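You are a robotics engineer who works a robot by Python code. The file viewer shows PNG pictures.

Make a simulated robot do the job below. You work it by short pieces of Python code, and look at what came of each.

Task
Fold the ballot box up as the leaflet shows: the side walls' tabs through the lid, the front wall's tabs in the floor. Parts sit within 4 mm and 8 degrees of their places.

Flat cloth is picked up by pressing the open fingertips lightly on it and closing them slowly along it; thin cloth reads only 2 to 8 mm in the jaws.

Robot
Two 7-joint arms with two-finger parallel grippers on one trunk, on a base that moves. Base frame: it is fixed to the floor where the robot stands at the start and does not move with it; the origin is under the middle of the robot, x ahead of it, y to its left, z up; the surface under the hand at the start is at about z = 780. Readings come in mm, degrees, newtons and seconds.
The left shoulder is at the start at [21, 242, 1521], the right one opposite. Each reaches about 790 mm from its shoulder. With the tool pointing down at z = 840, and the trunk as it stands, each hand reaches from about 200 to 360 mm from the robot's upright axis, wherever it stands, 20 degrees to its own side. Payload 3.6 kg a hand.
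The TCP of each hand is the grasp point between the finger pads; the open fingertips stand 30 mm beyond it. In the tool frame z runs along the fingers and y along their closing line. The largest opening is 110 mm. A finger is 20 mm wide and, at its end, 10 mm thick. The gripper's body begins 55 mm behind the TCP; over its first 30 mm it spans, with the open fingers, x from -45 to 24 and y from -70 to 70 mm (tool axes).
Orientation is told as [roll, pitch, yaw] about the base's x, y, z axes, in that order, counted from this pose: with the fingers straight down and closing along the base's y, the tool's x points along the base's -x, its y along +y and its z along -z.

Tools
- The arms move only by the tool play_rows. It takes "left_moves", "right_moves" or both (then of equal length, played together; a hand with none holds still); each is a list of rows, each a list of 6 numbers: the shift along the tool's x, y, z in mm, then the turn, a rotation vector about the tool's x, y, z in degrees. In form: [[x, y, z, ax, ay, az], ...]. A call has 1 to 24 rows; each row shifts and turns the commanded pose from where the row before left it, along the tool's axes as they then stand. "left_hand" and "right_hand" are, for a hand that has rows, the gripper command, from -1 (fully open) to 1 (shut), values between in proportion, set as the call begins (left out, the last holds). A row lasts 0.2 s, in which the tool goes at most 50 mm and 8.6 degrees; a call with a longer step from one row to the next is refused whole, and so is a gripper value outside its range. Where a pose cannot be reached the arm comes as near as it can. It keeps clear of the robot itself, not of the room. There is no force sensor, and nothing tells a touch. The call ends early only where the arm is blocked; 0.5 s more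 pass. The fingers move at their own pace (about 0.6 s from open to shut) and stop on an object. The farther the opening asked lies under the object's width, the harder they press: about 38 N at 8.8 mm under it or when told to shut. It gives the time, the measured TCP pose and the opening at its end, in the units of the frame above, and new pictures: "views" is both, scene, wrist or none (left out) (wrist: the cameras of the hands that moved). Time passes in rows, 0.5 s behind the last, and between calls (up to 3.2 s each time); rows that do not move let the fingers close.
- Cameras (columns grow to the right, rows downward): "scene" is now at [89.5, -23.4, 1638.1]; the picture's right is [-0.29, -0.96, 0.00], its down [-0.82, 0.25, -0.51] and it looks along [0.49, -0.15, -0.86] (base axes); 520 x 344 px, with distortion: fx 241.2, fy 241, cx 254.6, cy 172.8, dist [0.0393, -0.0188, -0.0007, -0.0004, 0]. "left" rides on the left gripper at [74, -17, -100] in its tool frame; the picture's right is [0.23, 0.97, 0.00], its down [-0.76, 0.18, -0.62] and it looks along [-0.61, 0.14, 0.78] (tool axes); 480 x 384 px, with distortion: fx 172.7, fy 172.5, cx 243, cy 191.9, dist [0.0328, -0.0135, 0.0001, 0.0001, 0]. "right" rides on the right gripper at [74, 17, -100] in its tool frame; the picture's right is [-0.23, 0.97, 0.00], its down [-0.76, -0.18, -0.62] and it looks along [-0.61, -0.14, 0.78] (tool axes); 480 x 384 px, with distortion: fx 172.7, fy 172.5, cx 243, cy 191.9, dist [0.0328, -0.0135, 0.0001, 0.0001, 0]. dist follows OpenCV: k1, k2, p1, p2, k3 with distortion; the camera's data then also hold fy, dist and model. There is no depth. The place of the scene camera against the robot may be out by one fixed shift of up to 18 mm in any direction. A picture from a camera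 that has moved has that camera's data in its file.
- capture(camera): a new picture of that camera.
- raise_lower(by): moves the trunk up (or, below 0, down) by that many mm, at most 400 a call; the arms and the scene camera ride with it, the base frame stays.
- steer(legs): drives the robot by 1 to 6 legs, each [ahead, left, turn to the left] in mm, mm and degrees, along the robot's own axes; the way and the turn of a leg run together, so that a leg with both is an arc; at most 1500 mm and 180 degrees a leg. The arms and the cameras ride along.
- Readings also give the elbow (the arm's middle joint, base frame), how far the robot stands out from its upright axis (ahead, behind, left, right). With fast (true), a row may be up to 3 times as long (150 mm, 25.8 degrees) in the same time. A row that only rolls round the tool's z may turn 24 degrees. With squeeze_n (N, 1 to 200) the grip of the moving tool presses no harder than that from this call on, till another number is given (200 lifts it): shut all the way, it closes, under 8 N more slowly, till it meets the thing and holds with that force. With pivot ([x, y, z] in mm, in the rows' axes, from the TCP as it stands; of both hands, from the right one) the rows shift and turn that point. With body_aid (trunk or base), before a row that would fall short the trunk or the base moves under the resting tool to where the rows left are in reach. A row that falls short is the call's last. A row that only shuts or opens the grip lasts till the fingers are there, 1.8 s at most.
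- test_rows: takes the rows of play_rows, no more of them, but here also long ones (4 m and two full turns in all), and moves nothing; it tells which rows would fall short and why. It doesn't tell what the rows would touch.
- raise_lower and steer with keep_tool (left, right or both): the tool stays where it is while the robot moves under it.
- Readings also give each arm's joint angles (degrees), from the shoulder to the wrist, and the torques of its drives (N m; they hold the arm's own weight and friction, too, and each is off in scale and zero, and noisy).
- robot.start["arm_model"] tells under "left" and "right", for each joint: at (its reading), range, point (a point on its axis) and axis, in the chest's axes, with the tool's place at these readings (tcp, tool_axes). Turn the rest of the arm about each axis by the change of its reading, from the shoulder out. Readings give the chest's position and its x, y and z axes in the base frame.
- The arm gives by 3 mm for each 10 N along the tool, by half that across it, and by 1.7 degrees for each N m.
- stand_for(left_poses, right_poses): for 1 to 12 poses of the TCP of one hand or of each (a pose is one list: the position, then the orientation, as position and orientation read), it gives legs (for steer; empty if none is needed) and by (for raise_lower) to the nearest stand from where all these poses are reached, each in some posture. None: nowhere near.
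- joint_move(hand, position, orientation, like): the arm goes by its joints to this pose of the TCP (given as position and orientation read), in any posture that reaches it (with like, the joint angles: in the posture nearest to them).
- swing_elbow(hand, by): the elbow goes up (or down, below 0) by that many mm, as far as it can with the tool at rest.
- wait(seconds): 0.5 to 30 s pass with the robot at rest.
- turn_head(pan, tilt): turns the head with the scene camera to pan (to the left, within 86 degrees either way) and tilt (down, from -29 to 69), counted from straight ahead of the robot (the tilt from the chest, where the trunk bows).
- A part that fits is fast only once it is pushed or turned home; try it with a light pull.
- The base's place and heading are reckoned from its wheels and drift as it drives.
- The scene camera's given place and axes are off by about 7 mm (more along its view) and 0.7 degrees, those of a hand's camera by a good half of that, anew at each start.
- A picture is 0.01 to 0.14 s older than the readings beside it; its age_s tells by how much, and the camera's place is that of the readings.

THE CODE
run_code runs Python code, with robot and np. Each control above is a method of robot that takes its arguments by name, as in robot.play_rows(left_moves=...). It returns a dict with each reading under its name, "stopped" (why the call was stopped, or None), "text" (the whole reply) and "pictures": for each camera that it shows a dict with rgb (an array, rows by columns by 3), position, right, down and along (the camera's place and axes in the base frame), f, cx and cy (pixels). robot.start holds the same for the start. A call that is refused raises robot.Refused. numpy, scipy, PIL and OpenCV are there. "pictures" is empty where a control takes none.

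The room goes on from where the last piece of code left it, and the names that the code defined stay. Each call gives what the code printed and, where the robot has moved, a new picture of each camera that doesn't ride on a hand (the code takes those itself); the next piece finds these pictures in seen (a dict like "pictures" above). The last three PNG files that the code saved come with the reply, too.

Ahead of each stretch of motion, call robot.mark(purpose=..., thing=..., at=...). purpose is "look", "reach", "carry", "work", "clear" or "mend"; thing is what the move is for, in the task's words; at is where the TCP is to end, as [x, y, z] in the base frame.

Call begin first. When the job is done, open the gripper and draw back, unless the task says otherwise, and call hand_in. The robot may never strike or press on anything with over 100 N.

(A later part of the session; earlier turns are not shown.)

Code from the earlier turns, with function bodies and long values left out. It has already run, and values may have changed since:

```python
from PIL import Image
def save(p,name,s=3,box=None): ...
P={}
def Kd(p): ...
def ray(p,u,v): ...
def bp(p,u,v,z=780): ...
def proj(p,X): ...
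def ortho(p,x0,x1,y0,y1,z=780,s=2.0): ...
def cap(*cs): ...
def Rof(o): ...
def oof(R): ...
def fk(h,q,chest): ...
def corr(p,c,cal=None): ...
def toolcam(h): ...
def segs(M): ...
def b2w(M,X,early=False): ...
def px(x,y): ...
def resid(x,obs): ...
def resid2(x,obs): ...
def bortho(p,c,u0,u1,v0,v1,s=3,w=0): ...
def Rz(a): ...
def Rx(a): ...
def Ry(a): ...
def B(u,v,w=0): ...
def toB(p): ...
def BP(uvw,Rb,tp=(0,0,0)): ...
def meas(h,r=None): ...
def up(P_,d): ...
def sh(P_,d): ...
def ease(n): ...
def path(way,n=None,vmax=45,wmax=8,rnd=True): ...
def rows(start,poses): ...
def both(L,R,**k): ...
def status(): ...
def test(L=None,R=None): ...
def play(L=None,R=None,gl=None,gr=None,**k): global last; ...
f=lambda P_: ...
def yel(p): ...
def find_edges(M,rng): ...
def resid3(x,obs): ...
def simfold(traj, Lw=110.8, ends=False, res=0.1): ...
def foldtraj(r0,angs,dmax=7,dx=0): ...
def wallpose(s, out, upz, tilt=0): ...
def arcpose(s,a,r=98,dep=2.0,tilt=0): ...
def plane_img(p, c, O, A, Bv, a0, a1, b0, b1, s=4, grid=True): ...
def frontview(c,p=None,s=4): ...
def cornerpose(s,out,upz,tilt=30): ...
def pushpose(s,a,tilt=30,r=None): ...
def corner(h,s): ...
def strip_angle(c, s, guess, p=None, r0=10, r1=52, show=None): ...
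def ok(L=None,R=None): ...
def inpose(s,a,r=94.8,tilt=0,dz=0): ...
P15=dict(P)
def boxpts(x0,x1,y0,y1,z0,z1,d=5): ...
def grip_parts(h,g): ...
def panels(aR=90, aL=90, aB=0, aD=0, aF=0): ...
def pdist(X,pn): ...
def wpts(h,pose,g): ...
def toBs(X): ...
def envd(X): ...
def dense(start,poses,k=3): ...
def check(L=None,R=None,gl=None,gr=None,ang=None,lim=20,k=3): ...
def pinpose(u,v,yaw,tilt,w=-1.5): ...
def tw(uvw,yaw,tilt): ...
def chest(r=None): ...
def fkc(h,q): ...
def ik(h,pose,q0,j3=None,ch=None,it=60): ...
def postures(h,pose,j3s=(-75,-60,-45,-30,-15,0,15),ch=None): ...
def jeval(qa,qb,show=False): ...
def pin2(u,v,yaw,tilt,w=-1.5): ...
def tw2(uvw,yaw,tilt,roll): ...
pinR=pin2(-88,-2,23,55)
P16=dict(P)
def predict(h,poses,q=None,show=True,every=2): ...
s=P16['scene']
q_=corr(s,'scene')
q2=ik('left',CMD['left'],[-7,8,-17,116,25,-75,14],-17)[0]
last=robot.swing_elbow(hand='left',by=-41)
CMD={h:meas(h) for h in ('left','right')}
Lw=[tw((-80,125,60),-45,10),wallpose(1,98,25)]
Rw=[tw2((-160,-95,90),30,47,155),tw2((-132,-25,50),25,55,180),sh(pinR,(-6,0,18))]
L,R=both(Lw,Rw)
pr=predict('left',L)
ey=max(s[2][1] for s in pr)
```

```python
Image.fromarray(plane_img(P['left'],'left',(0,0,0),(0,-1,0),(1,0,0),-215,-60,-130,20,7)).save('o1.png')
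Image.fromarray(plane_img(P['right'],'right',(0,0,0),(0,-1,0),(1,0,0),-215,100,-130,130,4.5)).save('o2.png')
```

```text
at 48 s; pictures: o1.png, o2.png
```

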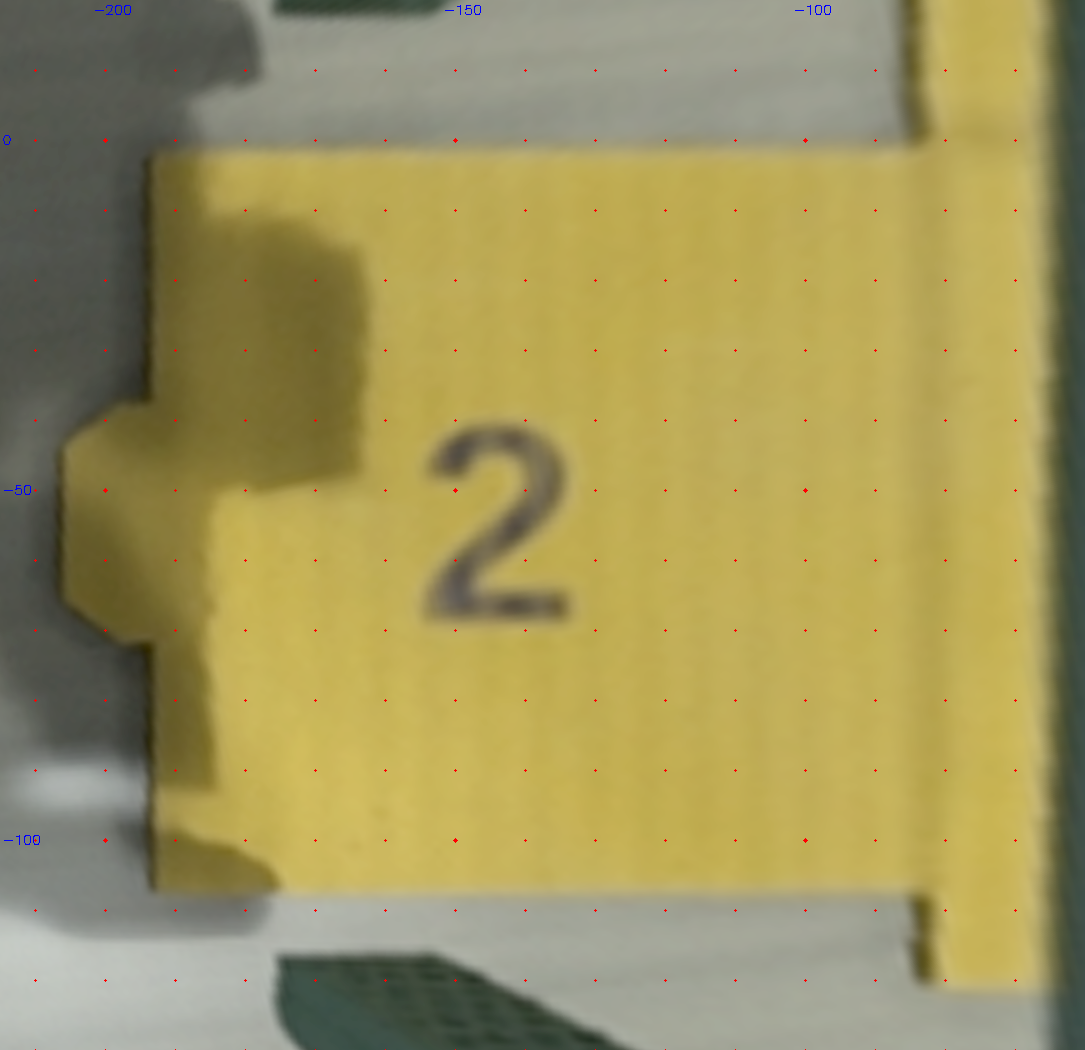

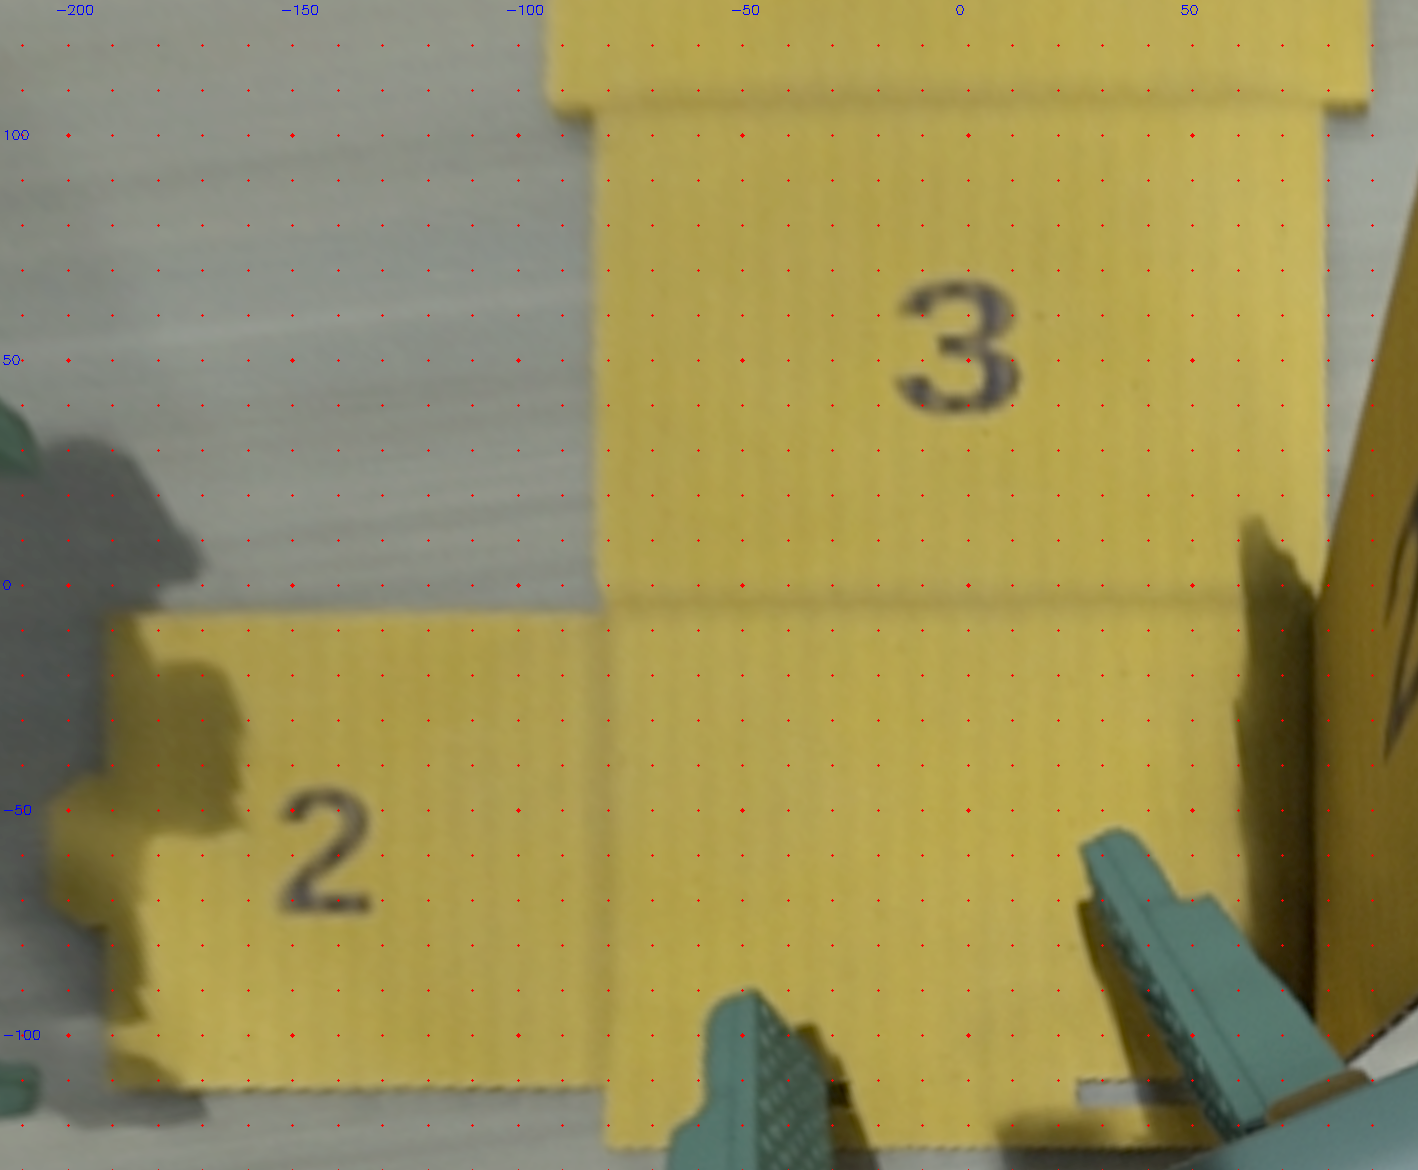

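```python
UC=-55.0
L,R=both([wallpose(1,100,4.2)],[pin2(-87,-1,23,55,-3.0)],vmax=9)
ok(L,R); play(L,R)
cap('left','right','scene'); P18=dict(P)
save(P['left'],'l.png',6,(130,90,360,260)); save(P['right'],'r.png',3)
Image.fromarray(np.hstack([plane_img(pp['scene'],'scene',(0,0,0),(0,-1,0),(1,0,0),-130,110,-130,350,2.5) for pp in (P15,P18)])).save('o1.png')
```

```text
every row is in reach
left pos [628.8  76.6 814.9] box [-56.8 178.3  31.4] ori [0.2, 0.2, -100.7] err(box) [-1.8 -1.7 -1.3] [ 0.2 -0.2  0.3] grip 109.9
   q [28.0, 23.3, -30.0, 81.0, 67.3, -112.1, -34.9] tq [10.85, 4.83, 3.76, 5.58, -0.12, 0.02, 0.05] elbow [370.0, 204.8, 1024.0]
right pos [545.5 -99.1 807.5] box [-105.  -10.   24.] ori [0.1, 55.4, -167.6] err(box) [-0.4 -1.5  2. ] [ 0.1 -0.4  0.3] grip 60.7
   q [21.1, 5.5, -73.9, 82.5, 127.7, 64.3, 55.8] tq [3.99, -2.86, 1.47, 4.33, 0.26, 0.28, 0.03] elbow [264.3, -383.5, 981.1]
t 49.4 chest [173.7, -128.3, 1281.7] stopped None []
at 49 s; pictures: scene, l.png, r.png, o1.png
```

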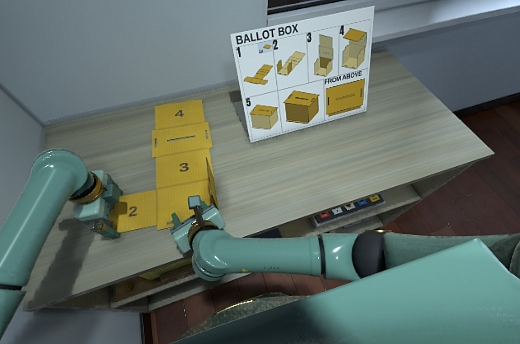

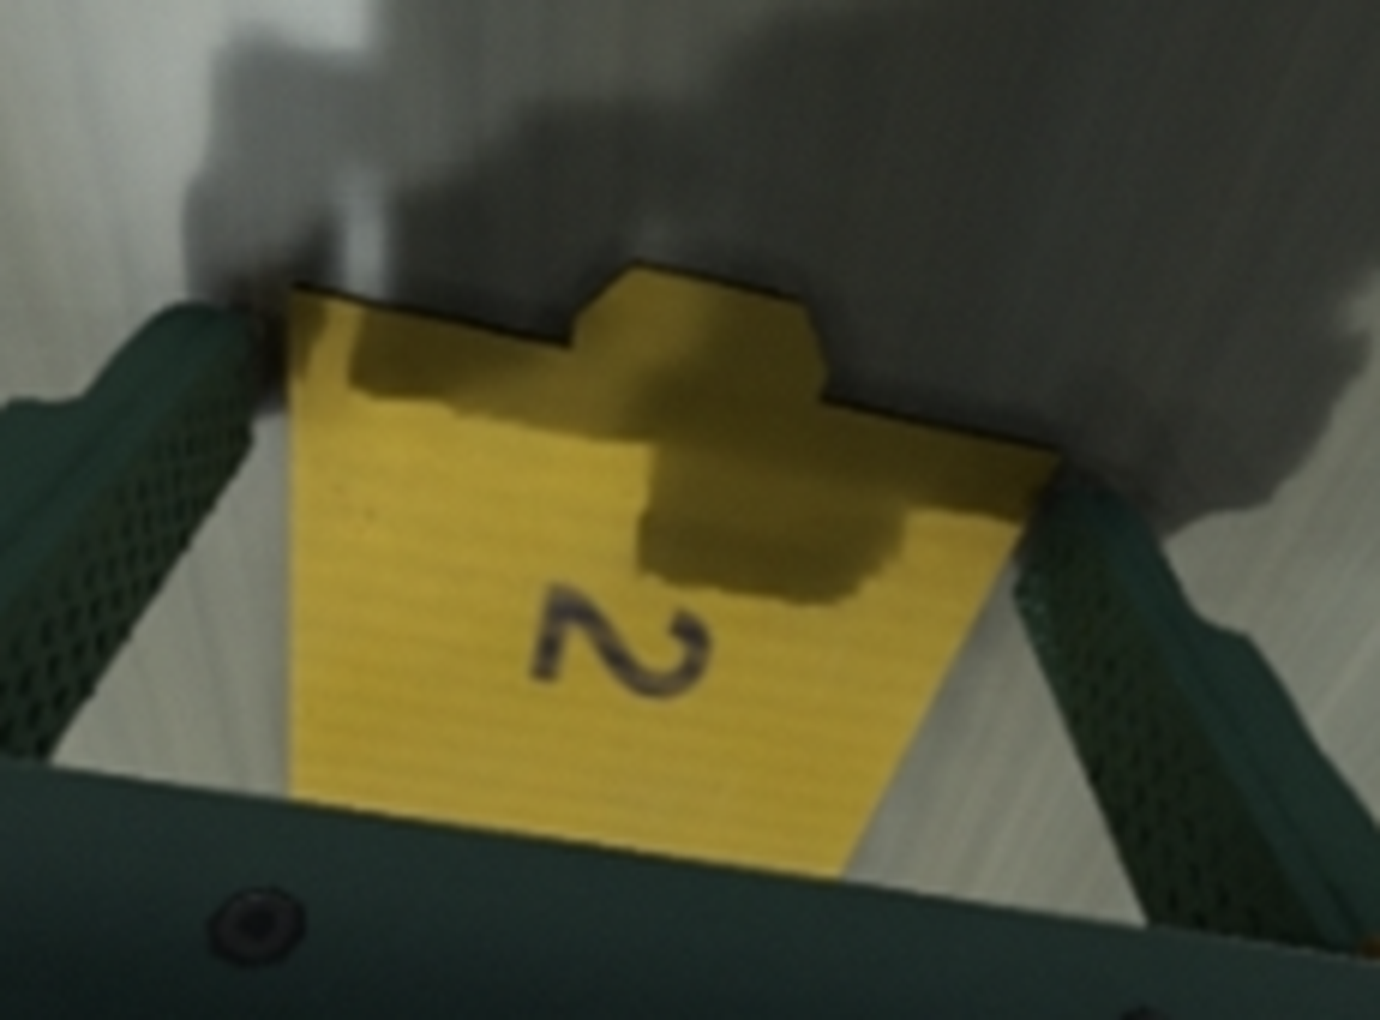

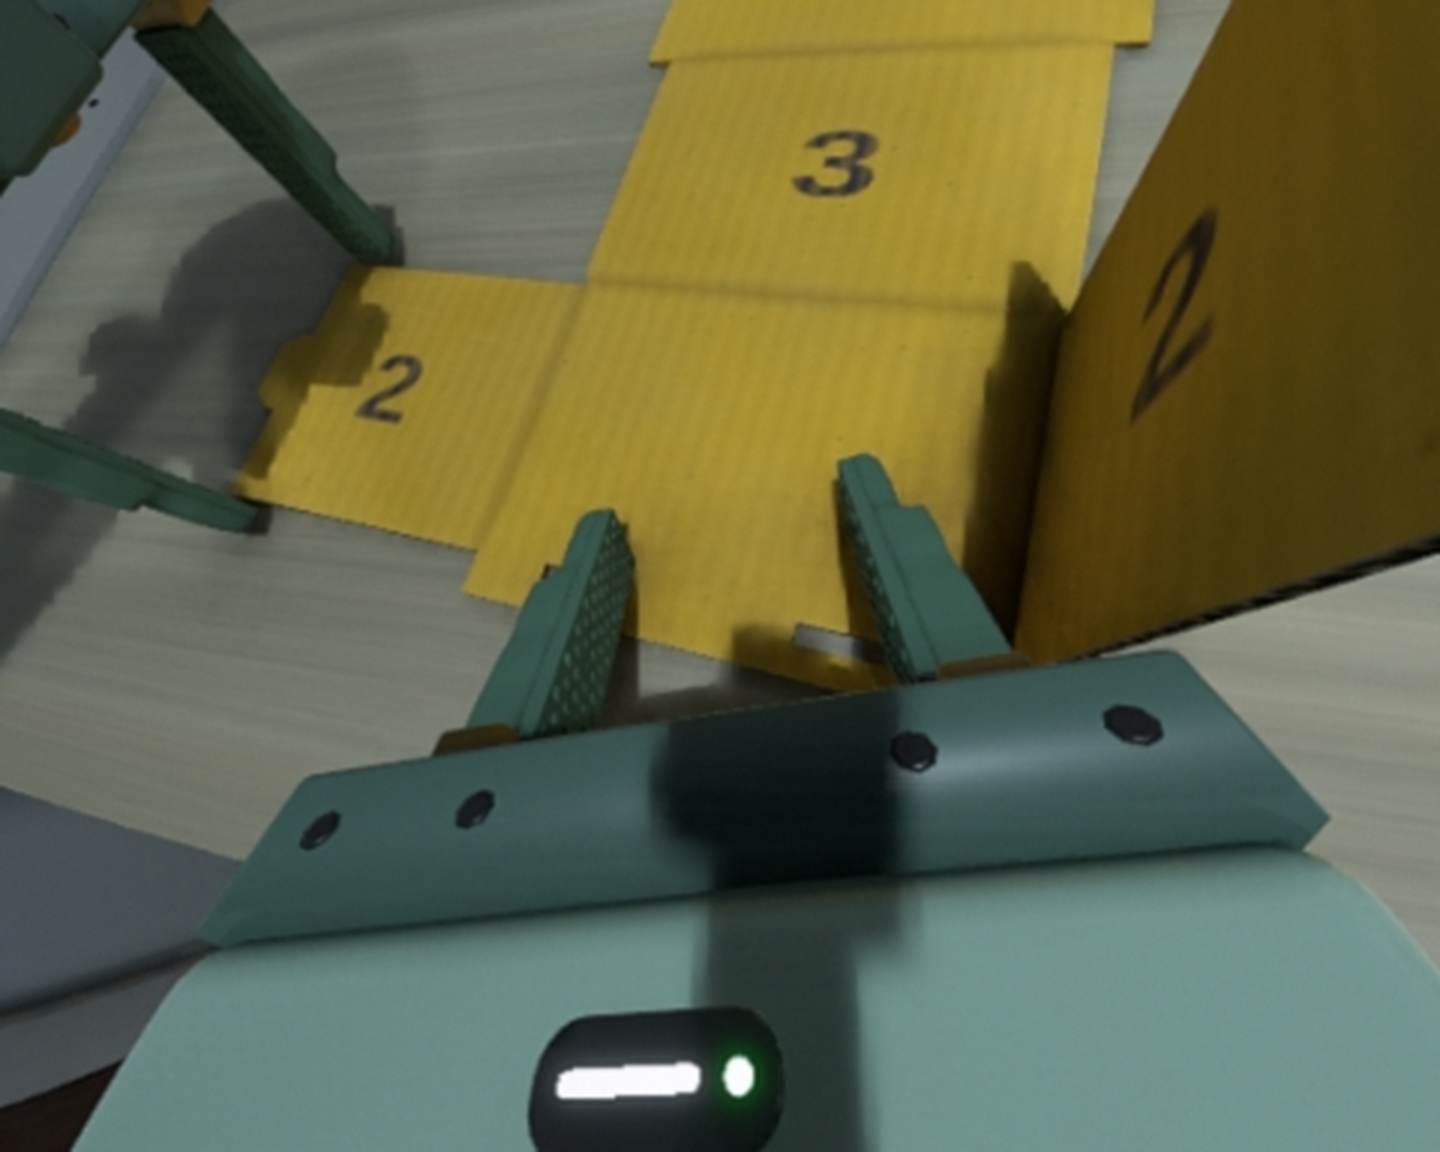

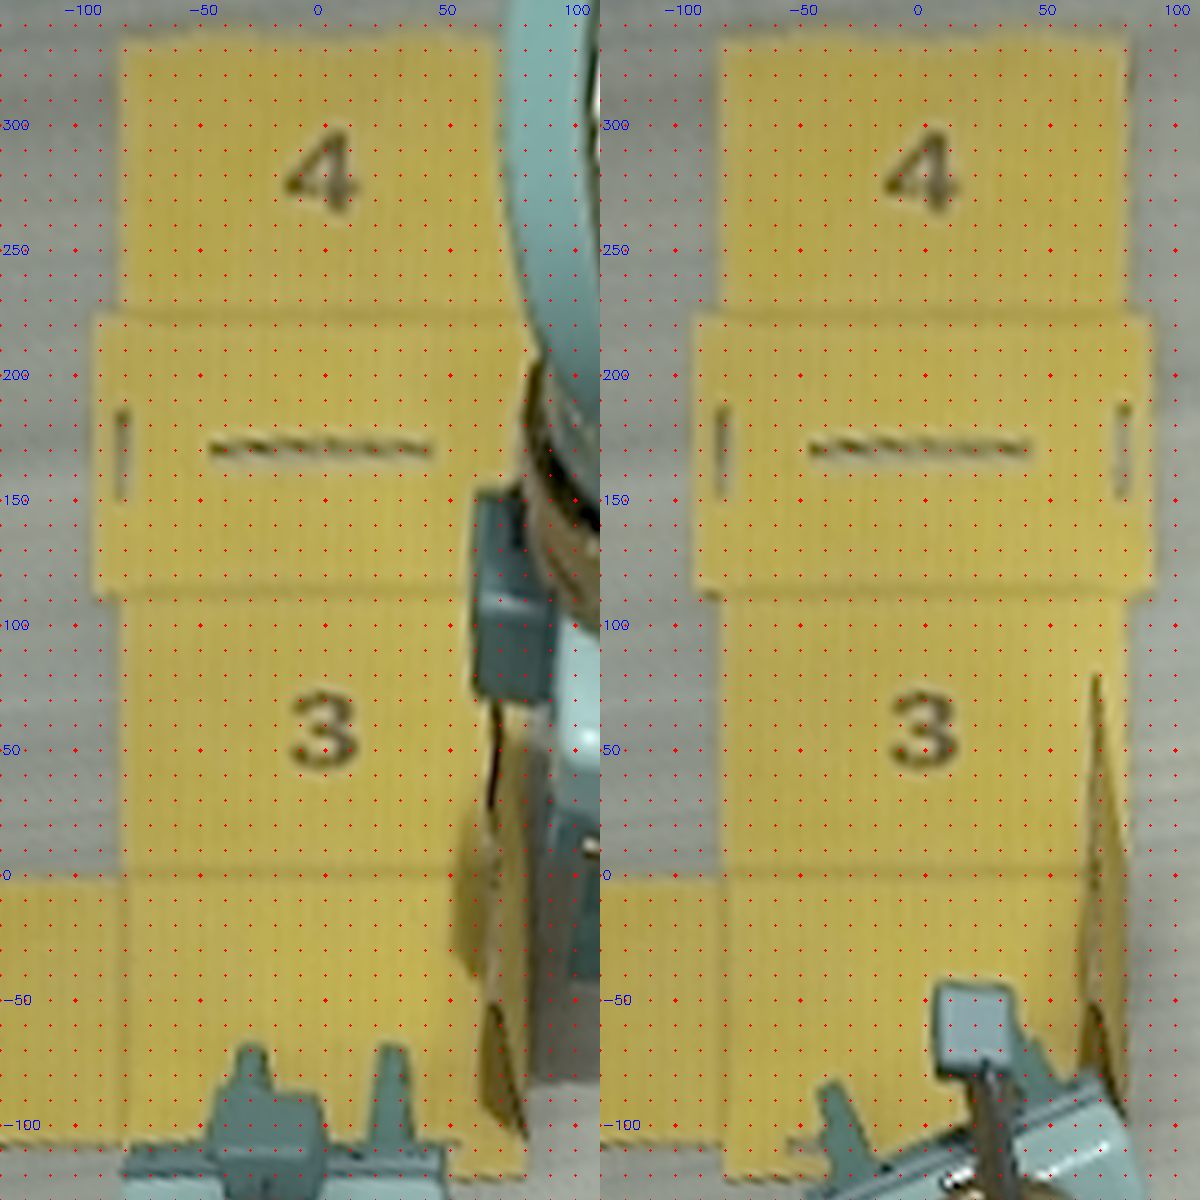

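```python
UC=-54.2
play([wallpose(1,100,2),wallpose(1,100,-3.3)],[pin2(-87,-1,23,55,-4.2),pin2(-87,-1,23,55,-5.5)])
cap('left'); save(P['left'],'l.png',6,(130,90,360,260))
```

```text
left pos [630.   78.1 810.1] box [-55.9 180.   26.6] ori [0.1, 0.2, -100.7] err(box) [-1.7  0.   1.4] [ 0.2 -0.1  0.3] grip 109.9
   q [28.3, 22.9, -30.3, 79.3, 66.4, -110.5, -36.2] tq [10.26, 3.43, 3.12, 4.3, -0.09, -0.01, 0.06] elbow [372.2, 204.7, 1021.2]
right pos [546.5 -98.1 808. ] box [-104.2   -8.8   24.5] ori [0.0, 55.7, -167.6] err(box) [ 0.4 -0.4  5. ] [ 0.3 -0.6  0.4] grip 60.7
   q [21.1, 5.3, -73.9, 82.0, 127.3, 63.9, 56.3] tq [2.65, -1.34, 0.83, 2.39, 0.91, 0.67, 0.03] elbow [264.5, -379.4, 981.2]
t 50.2 chest [173.3, -128.4, 1281.7] stopped None []
at 50 s; pictures: scene, l.png
```

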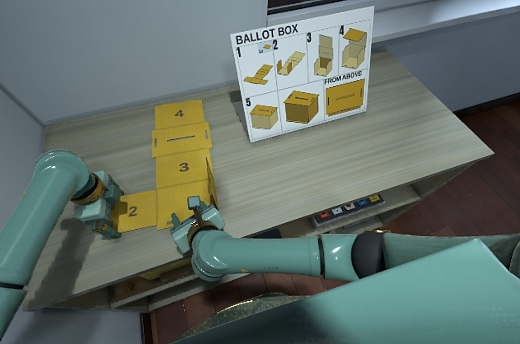

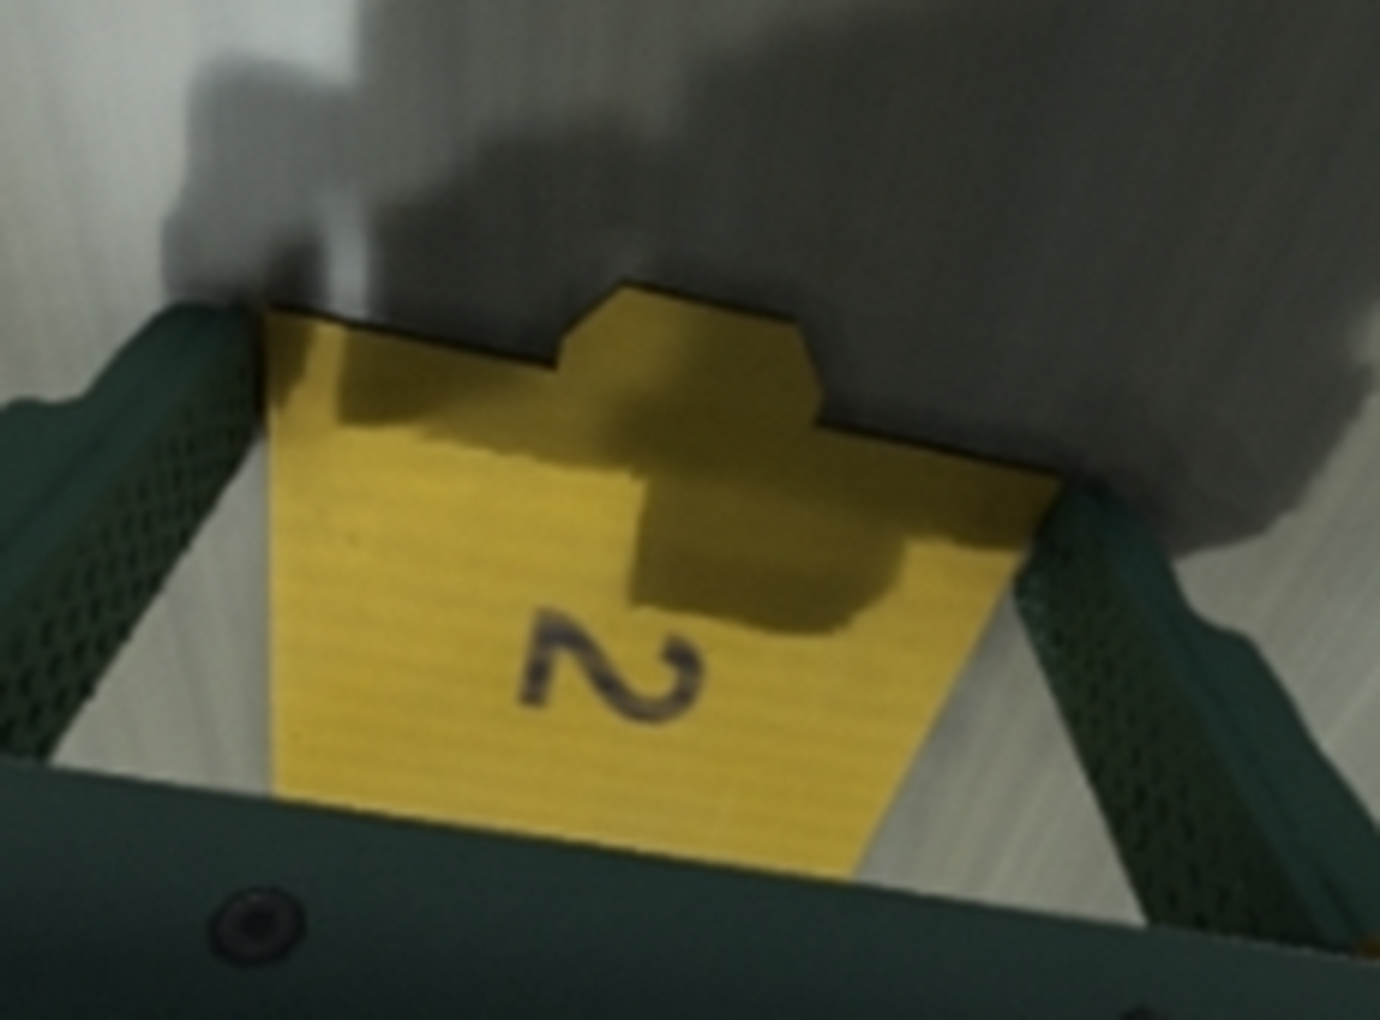

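```python
HV=82.; UC=-55.0
Lq=[arcpose(1,55*e,97.5,2.0+1.0*e,14*e) for e in ease(9)]
pr=predict('left',Lq); ok(Lq); check(Lq,gl=106,ang=lambda i:dict(aR=91,aL=55*np.interp(i,np.arange(10),np.r_[0,ease(9)])))
robot.mark(purpose="work",thing="left side wall",at=[float(x) for x in Lq[-1][0]])
play([CMD['left']],gl=0,squeeze_n=8)
assert 103<last['left_grip_width']<107.5
play(Lq); cap('left','right'); P19=dict(P)
play([CMD['left']],gl=110); cap('left','right'); P20=dict(P)
save(P19['right'],'r0.png',2); save(P['right'],'r.png',2); save(P['left'],'l.png',2)
```

```text
1 [  28.   23.  -30.   80.   67. -112.  -35.] elbow [ 371.  203. 1023.] chest [ 180.  350. -246.]
   3 [  29.   23.  -31.   84.   68. -120.  -28.] elbow [ 375.  200. 1024.] chest [ 184.  348. -244.]
   5 [  30.   21.  -32.   88.   70. -129.  -20.] elbow [ 380.  191. 1024.] chest [ 190.  340. -244.]
   7 [  32.   18.  -34.   90.   73. -139.  -11.] elbow [ 386.  175. 1024.] chest [ 198.  324. -244.]
   9 [  32.   16.  -35.   91.   74. -145.   -6.] elbow [ 389.  162. 1023.] chest [ 202.  312. -244.]
every row is in reach
{'left tips L': (-1.5, 0.3), 'left tips table': (0.5, 0.3), 'left fing L': (4.8, 9.0), 'left fing table': (18.5, 0.3), 'right tips floor': (-1.2, 9.0), 'right tips table': (-2.7, 9.0), 'right fing floor': (4.4, 0.3), 'right fing R': (14.2, 9.0), 'right fing table': (7.6, 0.3), 'right body R': (7.0, 0.3), 'right body table': (16.6, 9.0), 'hands': (98.2, 9.0)}
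left pos [630.   78.  810.1] box [-55.9 179.9  26.6] ori [0.1, 0.1, -100.8] err(box) [-1.7 -0.1  1.4] [ 0.1 -0.1  0.2] grip 105.8
   q [28.3, 22.9, -30.2, 79.3, 66.5, -110.5, -36.3] tq [10.14, 4.02, 3.06, 4.88, -0.01, 0.08, -0.01] elbow [372.2, 204.7, 1021.2]
right pos [546.5 -98.1 808. ] box [-104.2   -8.8   24.5] ori [0.0, 55.7, -167.6] err(box) [ 0.4 -0.4  5. ] [ 0.3 -0.6  0.4] grip 60.7
   q [21.1, 5.3, -73.9, 82.0, 127.2, 63.9, 56.3] tq [2.86, -1.94, 0.78, 2.32, 0.97, 0.7, 0.01] elbow [264.3, -384.0, 981.5]
t 51.0 chest [173.2, -128.3, 1281.6] stopped None []
left pos [621.7  30.3 889.5] box [-54.9 131.5 106. ] ori [-0.1, 14.5, -100.9] err(box) [0.1 0.1 1.4] [0.5 0.1 0.1] grip 105.8
   q [31.9, 14.7, -33.5, 90.8, 73.7, -147.8, -5.2] tq [11.54, -0.05, 2.91, 5.82, 0.06, 0.32, 0.12] elbow [388.3, 153.7, 1019.2]
right pos [546.6 -97.9 808. ] box [-104.2   -8.6   24.5] ori [0.0, 55.7, -167.6] err(box) [ 0.4 -0.2  5. ] [ 0.3 -0.6  0.4] grip 60.7
   q [21.1, 5.3, -73.9, 82.0, 127.2, 63.9, 56.4] tq [2.5, -1.57, 0.87, 2.36, 0.94, 0.72, -0.01] elbow [263.1, -384.8, 979.8]
t 53.3 chest [173.2, -128.0, 1282.0] stopped None []
left pos [621.1  27.7 889.6] box [-55.  128.9 106.1] ori [-0.3, 14.1, -100.7] err(box) [-0.  -2.5  1.5] [0.1 0.3 0.4] grip 110.2
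   q [32.0, 14.7, -33.5, 90.6, 73.6, -147.1, -5.6] tq [11.34, 2.22, 3.46, 5.7, -0.29, -0.13, -0.04] elbow [385.0, 157.3, 1019.0]
right pos [546.7 -98.3 808. ] box [-104.    -9.    24.5] ori [0.0, 55.7, -167.6] err(box) [ 0.6 -0.5  5. ] [ 0.3 -0.6  0.4] grip 60.7
   q [21.1, 5.3, -73.9, 82.0, 127.2, 63.9, 56.3] tq [2.85, -1.73, 0.79, 2.19, 0.98, 0.57, 0.02] elbow [265.3, -383.9, 983.1]
t 53.8 chest [173.4, -128.4, 1282.0] stopped None []
at 54 s; pictures: scene, r0.png, r.png, l.png
```

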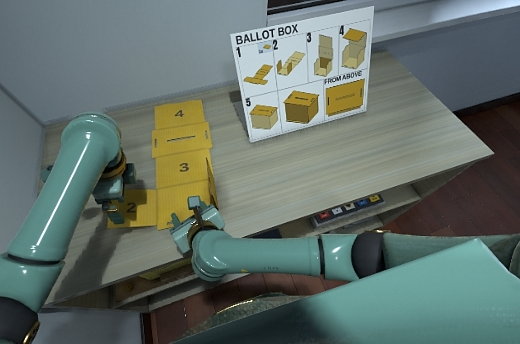

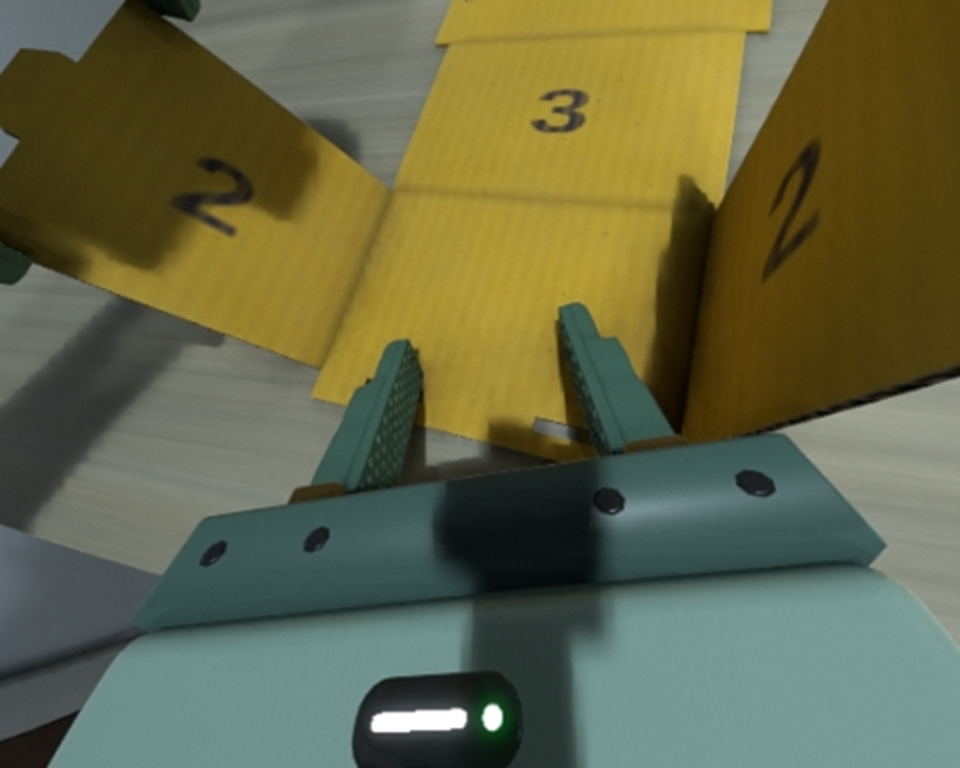

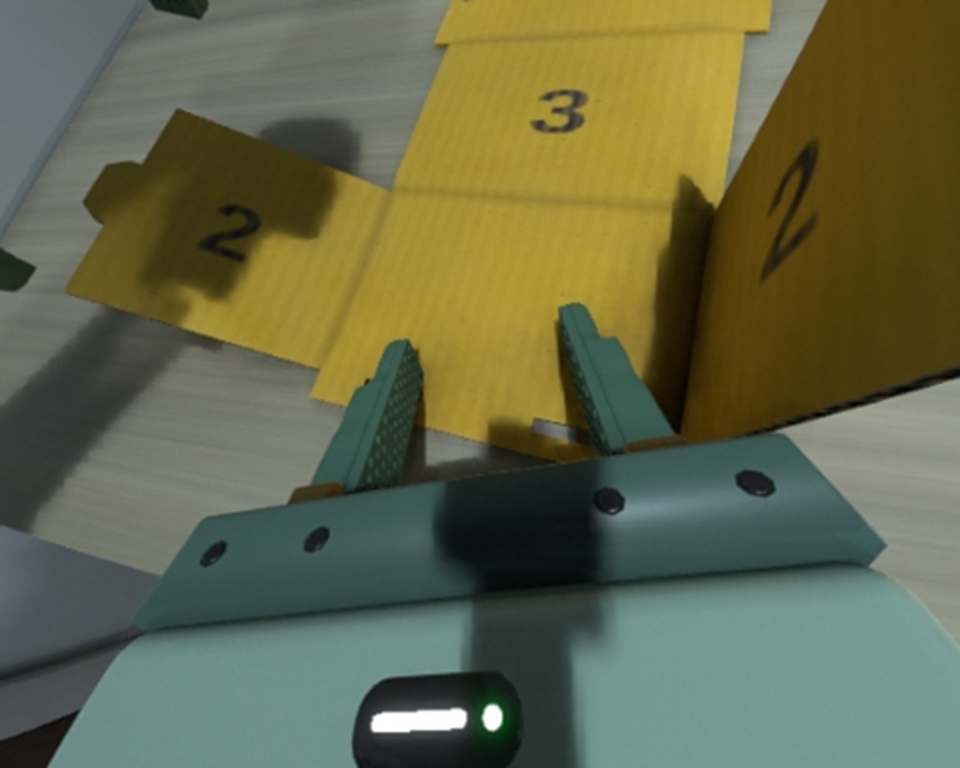

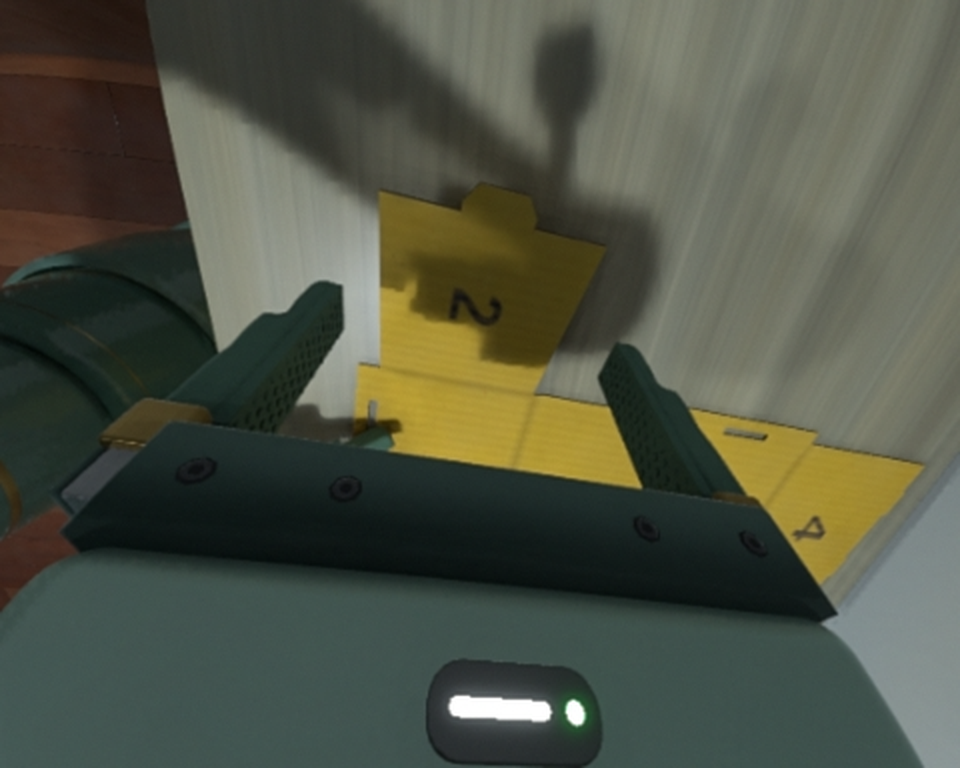

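```python
HV=81.5
TL=12
A=path([CMD['left'],cornerpose(1,114,62,2),cornerpose(1,111,34,10),pushpose(1,20,TL)],vmax=30)
an=[20+(132-20)*e for e in ease(14)]
Bp=[pushpose(1,a,TL+(20-TL)*np.clip((a-70)/60,0,1)) for a in an]
print(len(A)); pr=predict('left',A+Bp); print(max(s[2][1] for s in pr)); test(A+Bp)
check(A+Bp,gl=64,ang=lambda i:dict(aR=91,aL=max(23.5,np.interp(i,len(A)+1+np.arange(14),an))))
```

```text
6
   1 [  31.   17.  -32.   91.   74. -143.  -10.] elbow [ 385.  170. 1022.] chest [ 197.  319. -246.]
   3 [  29.   24.  -25.   90.   77. -129.  -26.] elbow [ 374.  212. 1029.] chest [ 182.  360. -240.]
   5 [  26.   25.  -19.   81.   78. -115.  -43.] elbow [ 364.  217. 1025.] chest [ 172.  364. -245.]
   7 [  26.   24.  -19.   81.   78. -114.  -43.] elbow [ 364.  214. 1023.] chest [ 171.  361. -247.]
   9 [  27.   24.  -20.   86.   82. -120.  -36.] elbow [ 367.  214. 1025.] chest [ 174.  361. -245.]
   11 [  28.   23.  -22.   90.   86. -126.  -27.] elbow [ 373.  208. 1026.] chest [ 181.  356. -243.]
   13 [  29.   22.  -24.   93.   88. -128.  -21.] elbow [ 378.  196. 1025.] chest [ 188.  345. -243.]
   15 [  30.   19.  -25.   93.   88. -128.  -19.] elbow [ 379.  183. 1022.] chest [ 190.  331. -247.]
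   17 [  29.   16.  -26.   92.   85. -125.  -20.] elbow [ 377.  166. 1016.] chest [ 190.  315. -252.]
   19 [  28.   13.  -26.   90.   82. -120.  -23.] elbow [ 371.  151. 1010.] chest [ 187.  299. -258.]
   20 [  28.   12.  -26.   89.   81. -119.  -24.] elbow [ 370.  148. 1009.] chest [ 186.  296. -259.]
220.90281938280586
every row is in reach
{'left tips L': (-0.8, 7.3), 'left tips Ltab': (11.5, 4.0), 'left tips table': (18.5, 6.0), 'left fing L': (-0.8, 7.3), 'left fing Ltab': (11.5, 5.0), 'right tips floor': (-1.2, 20.0), 'right tips L': (18.3, 20.0), 'right tips table': (-2.7, 20.0), 'right fing floor': (4.4, 0.3), 'right fing R': (13.7, 0.3), 'right fing L': (14.9, 20.0), 'right fing table': (7.6, 0.3), 'right body R': (6.7, 0.3), 'right body table': (16.6, 20.0), 'hands': (39.8, 20.0)}
at 54 s; pictures: scene
```

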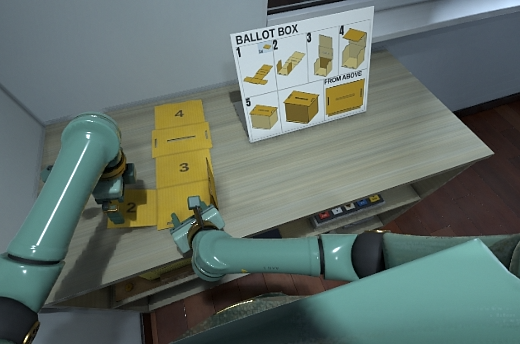

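```python
robot.mark(purpose="work",thing="left side wall",at=[float(x) for x in Bp[-1][0]])
play(A+Bp,gl=64); assert last['stopped'] is None
cap('left','right'); P21=dict(P); print(corner('left',1))
Lq=[pushpose(1,132+(80-132)*e,20-10*e) for e in ease(6)]; ok(Lq)
play(Lq); cap('left','right','scene'); P22=dict(P)
save(P21['right'],'r0.png',2); save(P['right'],'r.png',3); save(P['left'],'l.png',2)
```

```text
left pos [601.2 -61.7 877.1] box [-57.5  37.3  93.6] ori [0.0, -19.9, -100.8] err(box) [-2.5 -1.1 -1.3] [0.1 0.  0.2] grip 65.0
   q [27.8, 11.9, -26.3, 89.0, 80.4, -119.7, -23.9] tq [10.73, 1.37, 2.74, 6.07, 0.3, 0.3, 0.02] elbow [372.3, 147.0, 1007.3]
right pos [546.2 -97.6 808. ] box [-104.6   -8.4   24.5] ori [0.0, 55.7, -167.6] err(box) [-0.   0.1  5. ] [ 0.3 -0.6  0.4] grip 60.7
   q [21.0, 5.2, -73.9, 81.8, 127.1, 63.8, 56.5] tq [2.64, -2.18, 0.74, 1.91, 1.01, 0.71, 0.02] elbow [264.0, -379.4, 982.2]
t 58.6 chest [173.0, -126.6, 1282.1] stopped None []
(np.float64(132.99283360846215), np.float64(94.48609001849721))
every row is in reach
left pos [616.2  11.4 901.5] box [-56.7 111.9 118. ] ori [0.1, -10.1, -100.8] err(box) [-1.7 -2.1 -1.5] [-0.1 -0.1  0.2] grip 65.0
   q [30.0, 20.2, -26.3, 94.1, 86.8, -130.8, -16.8] tq [11.12, 3.62, 3.32, 5.48, 0.08, 0.08, 0.02] elbow [380.5, 187.0, 1028.9]
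right pos [546.2 -97.6 808. ] box [-104.6   -8.4   24.5] ori [0.0, 55.7, -167.6] err(box) [-0.   0.1  5. ] [ 0.3 -0.6  0.4] grip 60.7
   q [21.0, 5.2, -73.9, 81.8, 127.1, 63.8, 56.5] tq [2.66, -2.36, 0.75, 1.83, 0.99, 0.65, 0.03] elbow [264.0, -379.4, 982.2]
t 60.5 chest [173.1, -126.6, 1282.2] stopped None []
at 61 s; pictures: scene, r0.png, r.png, l.png
```

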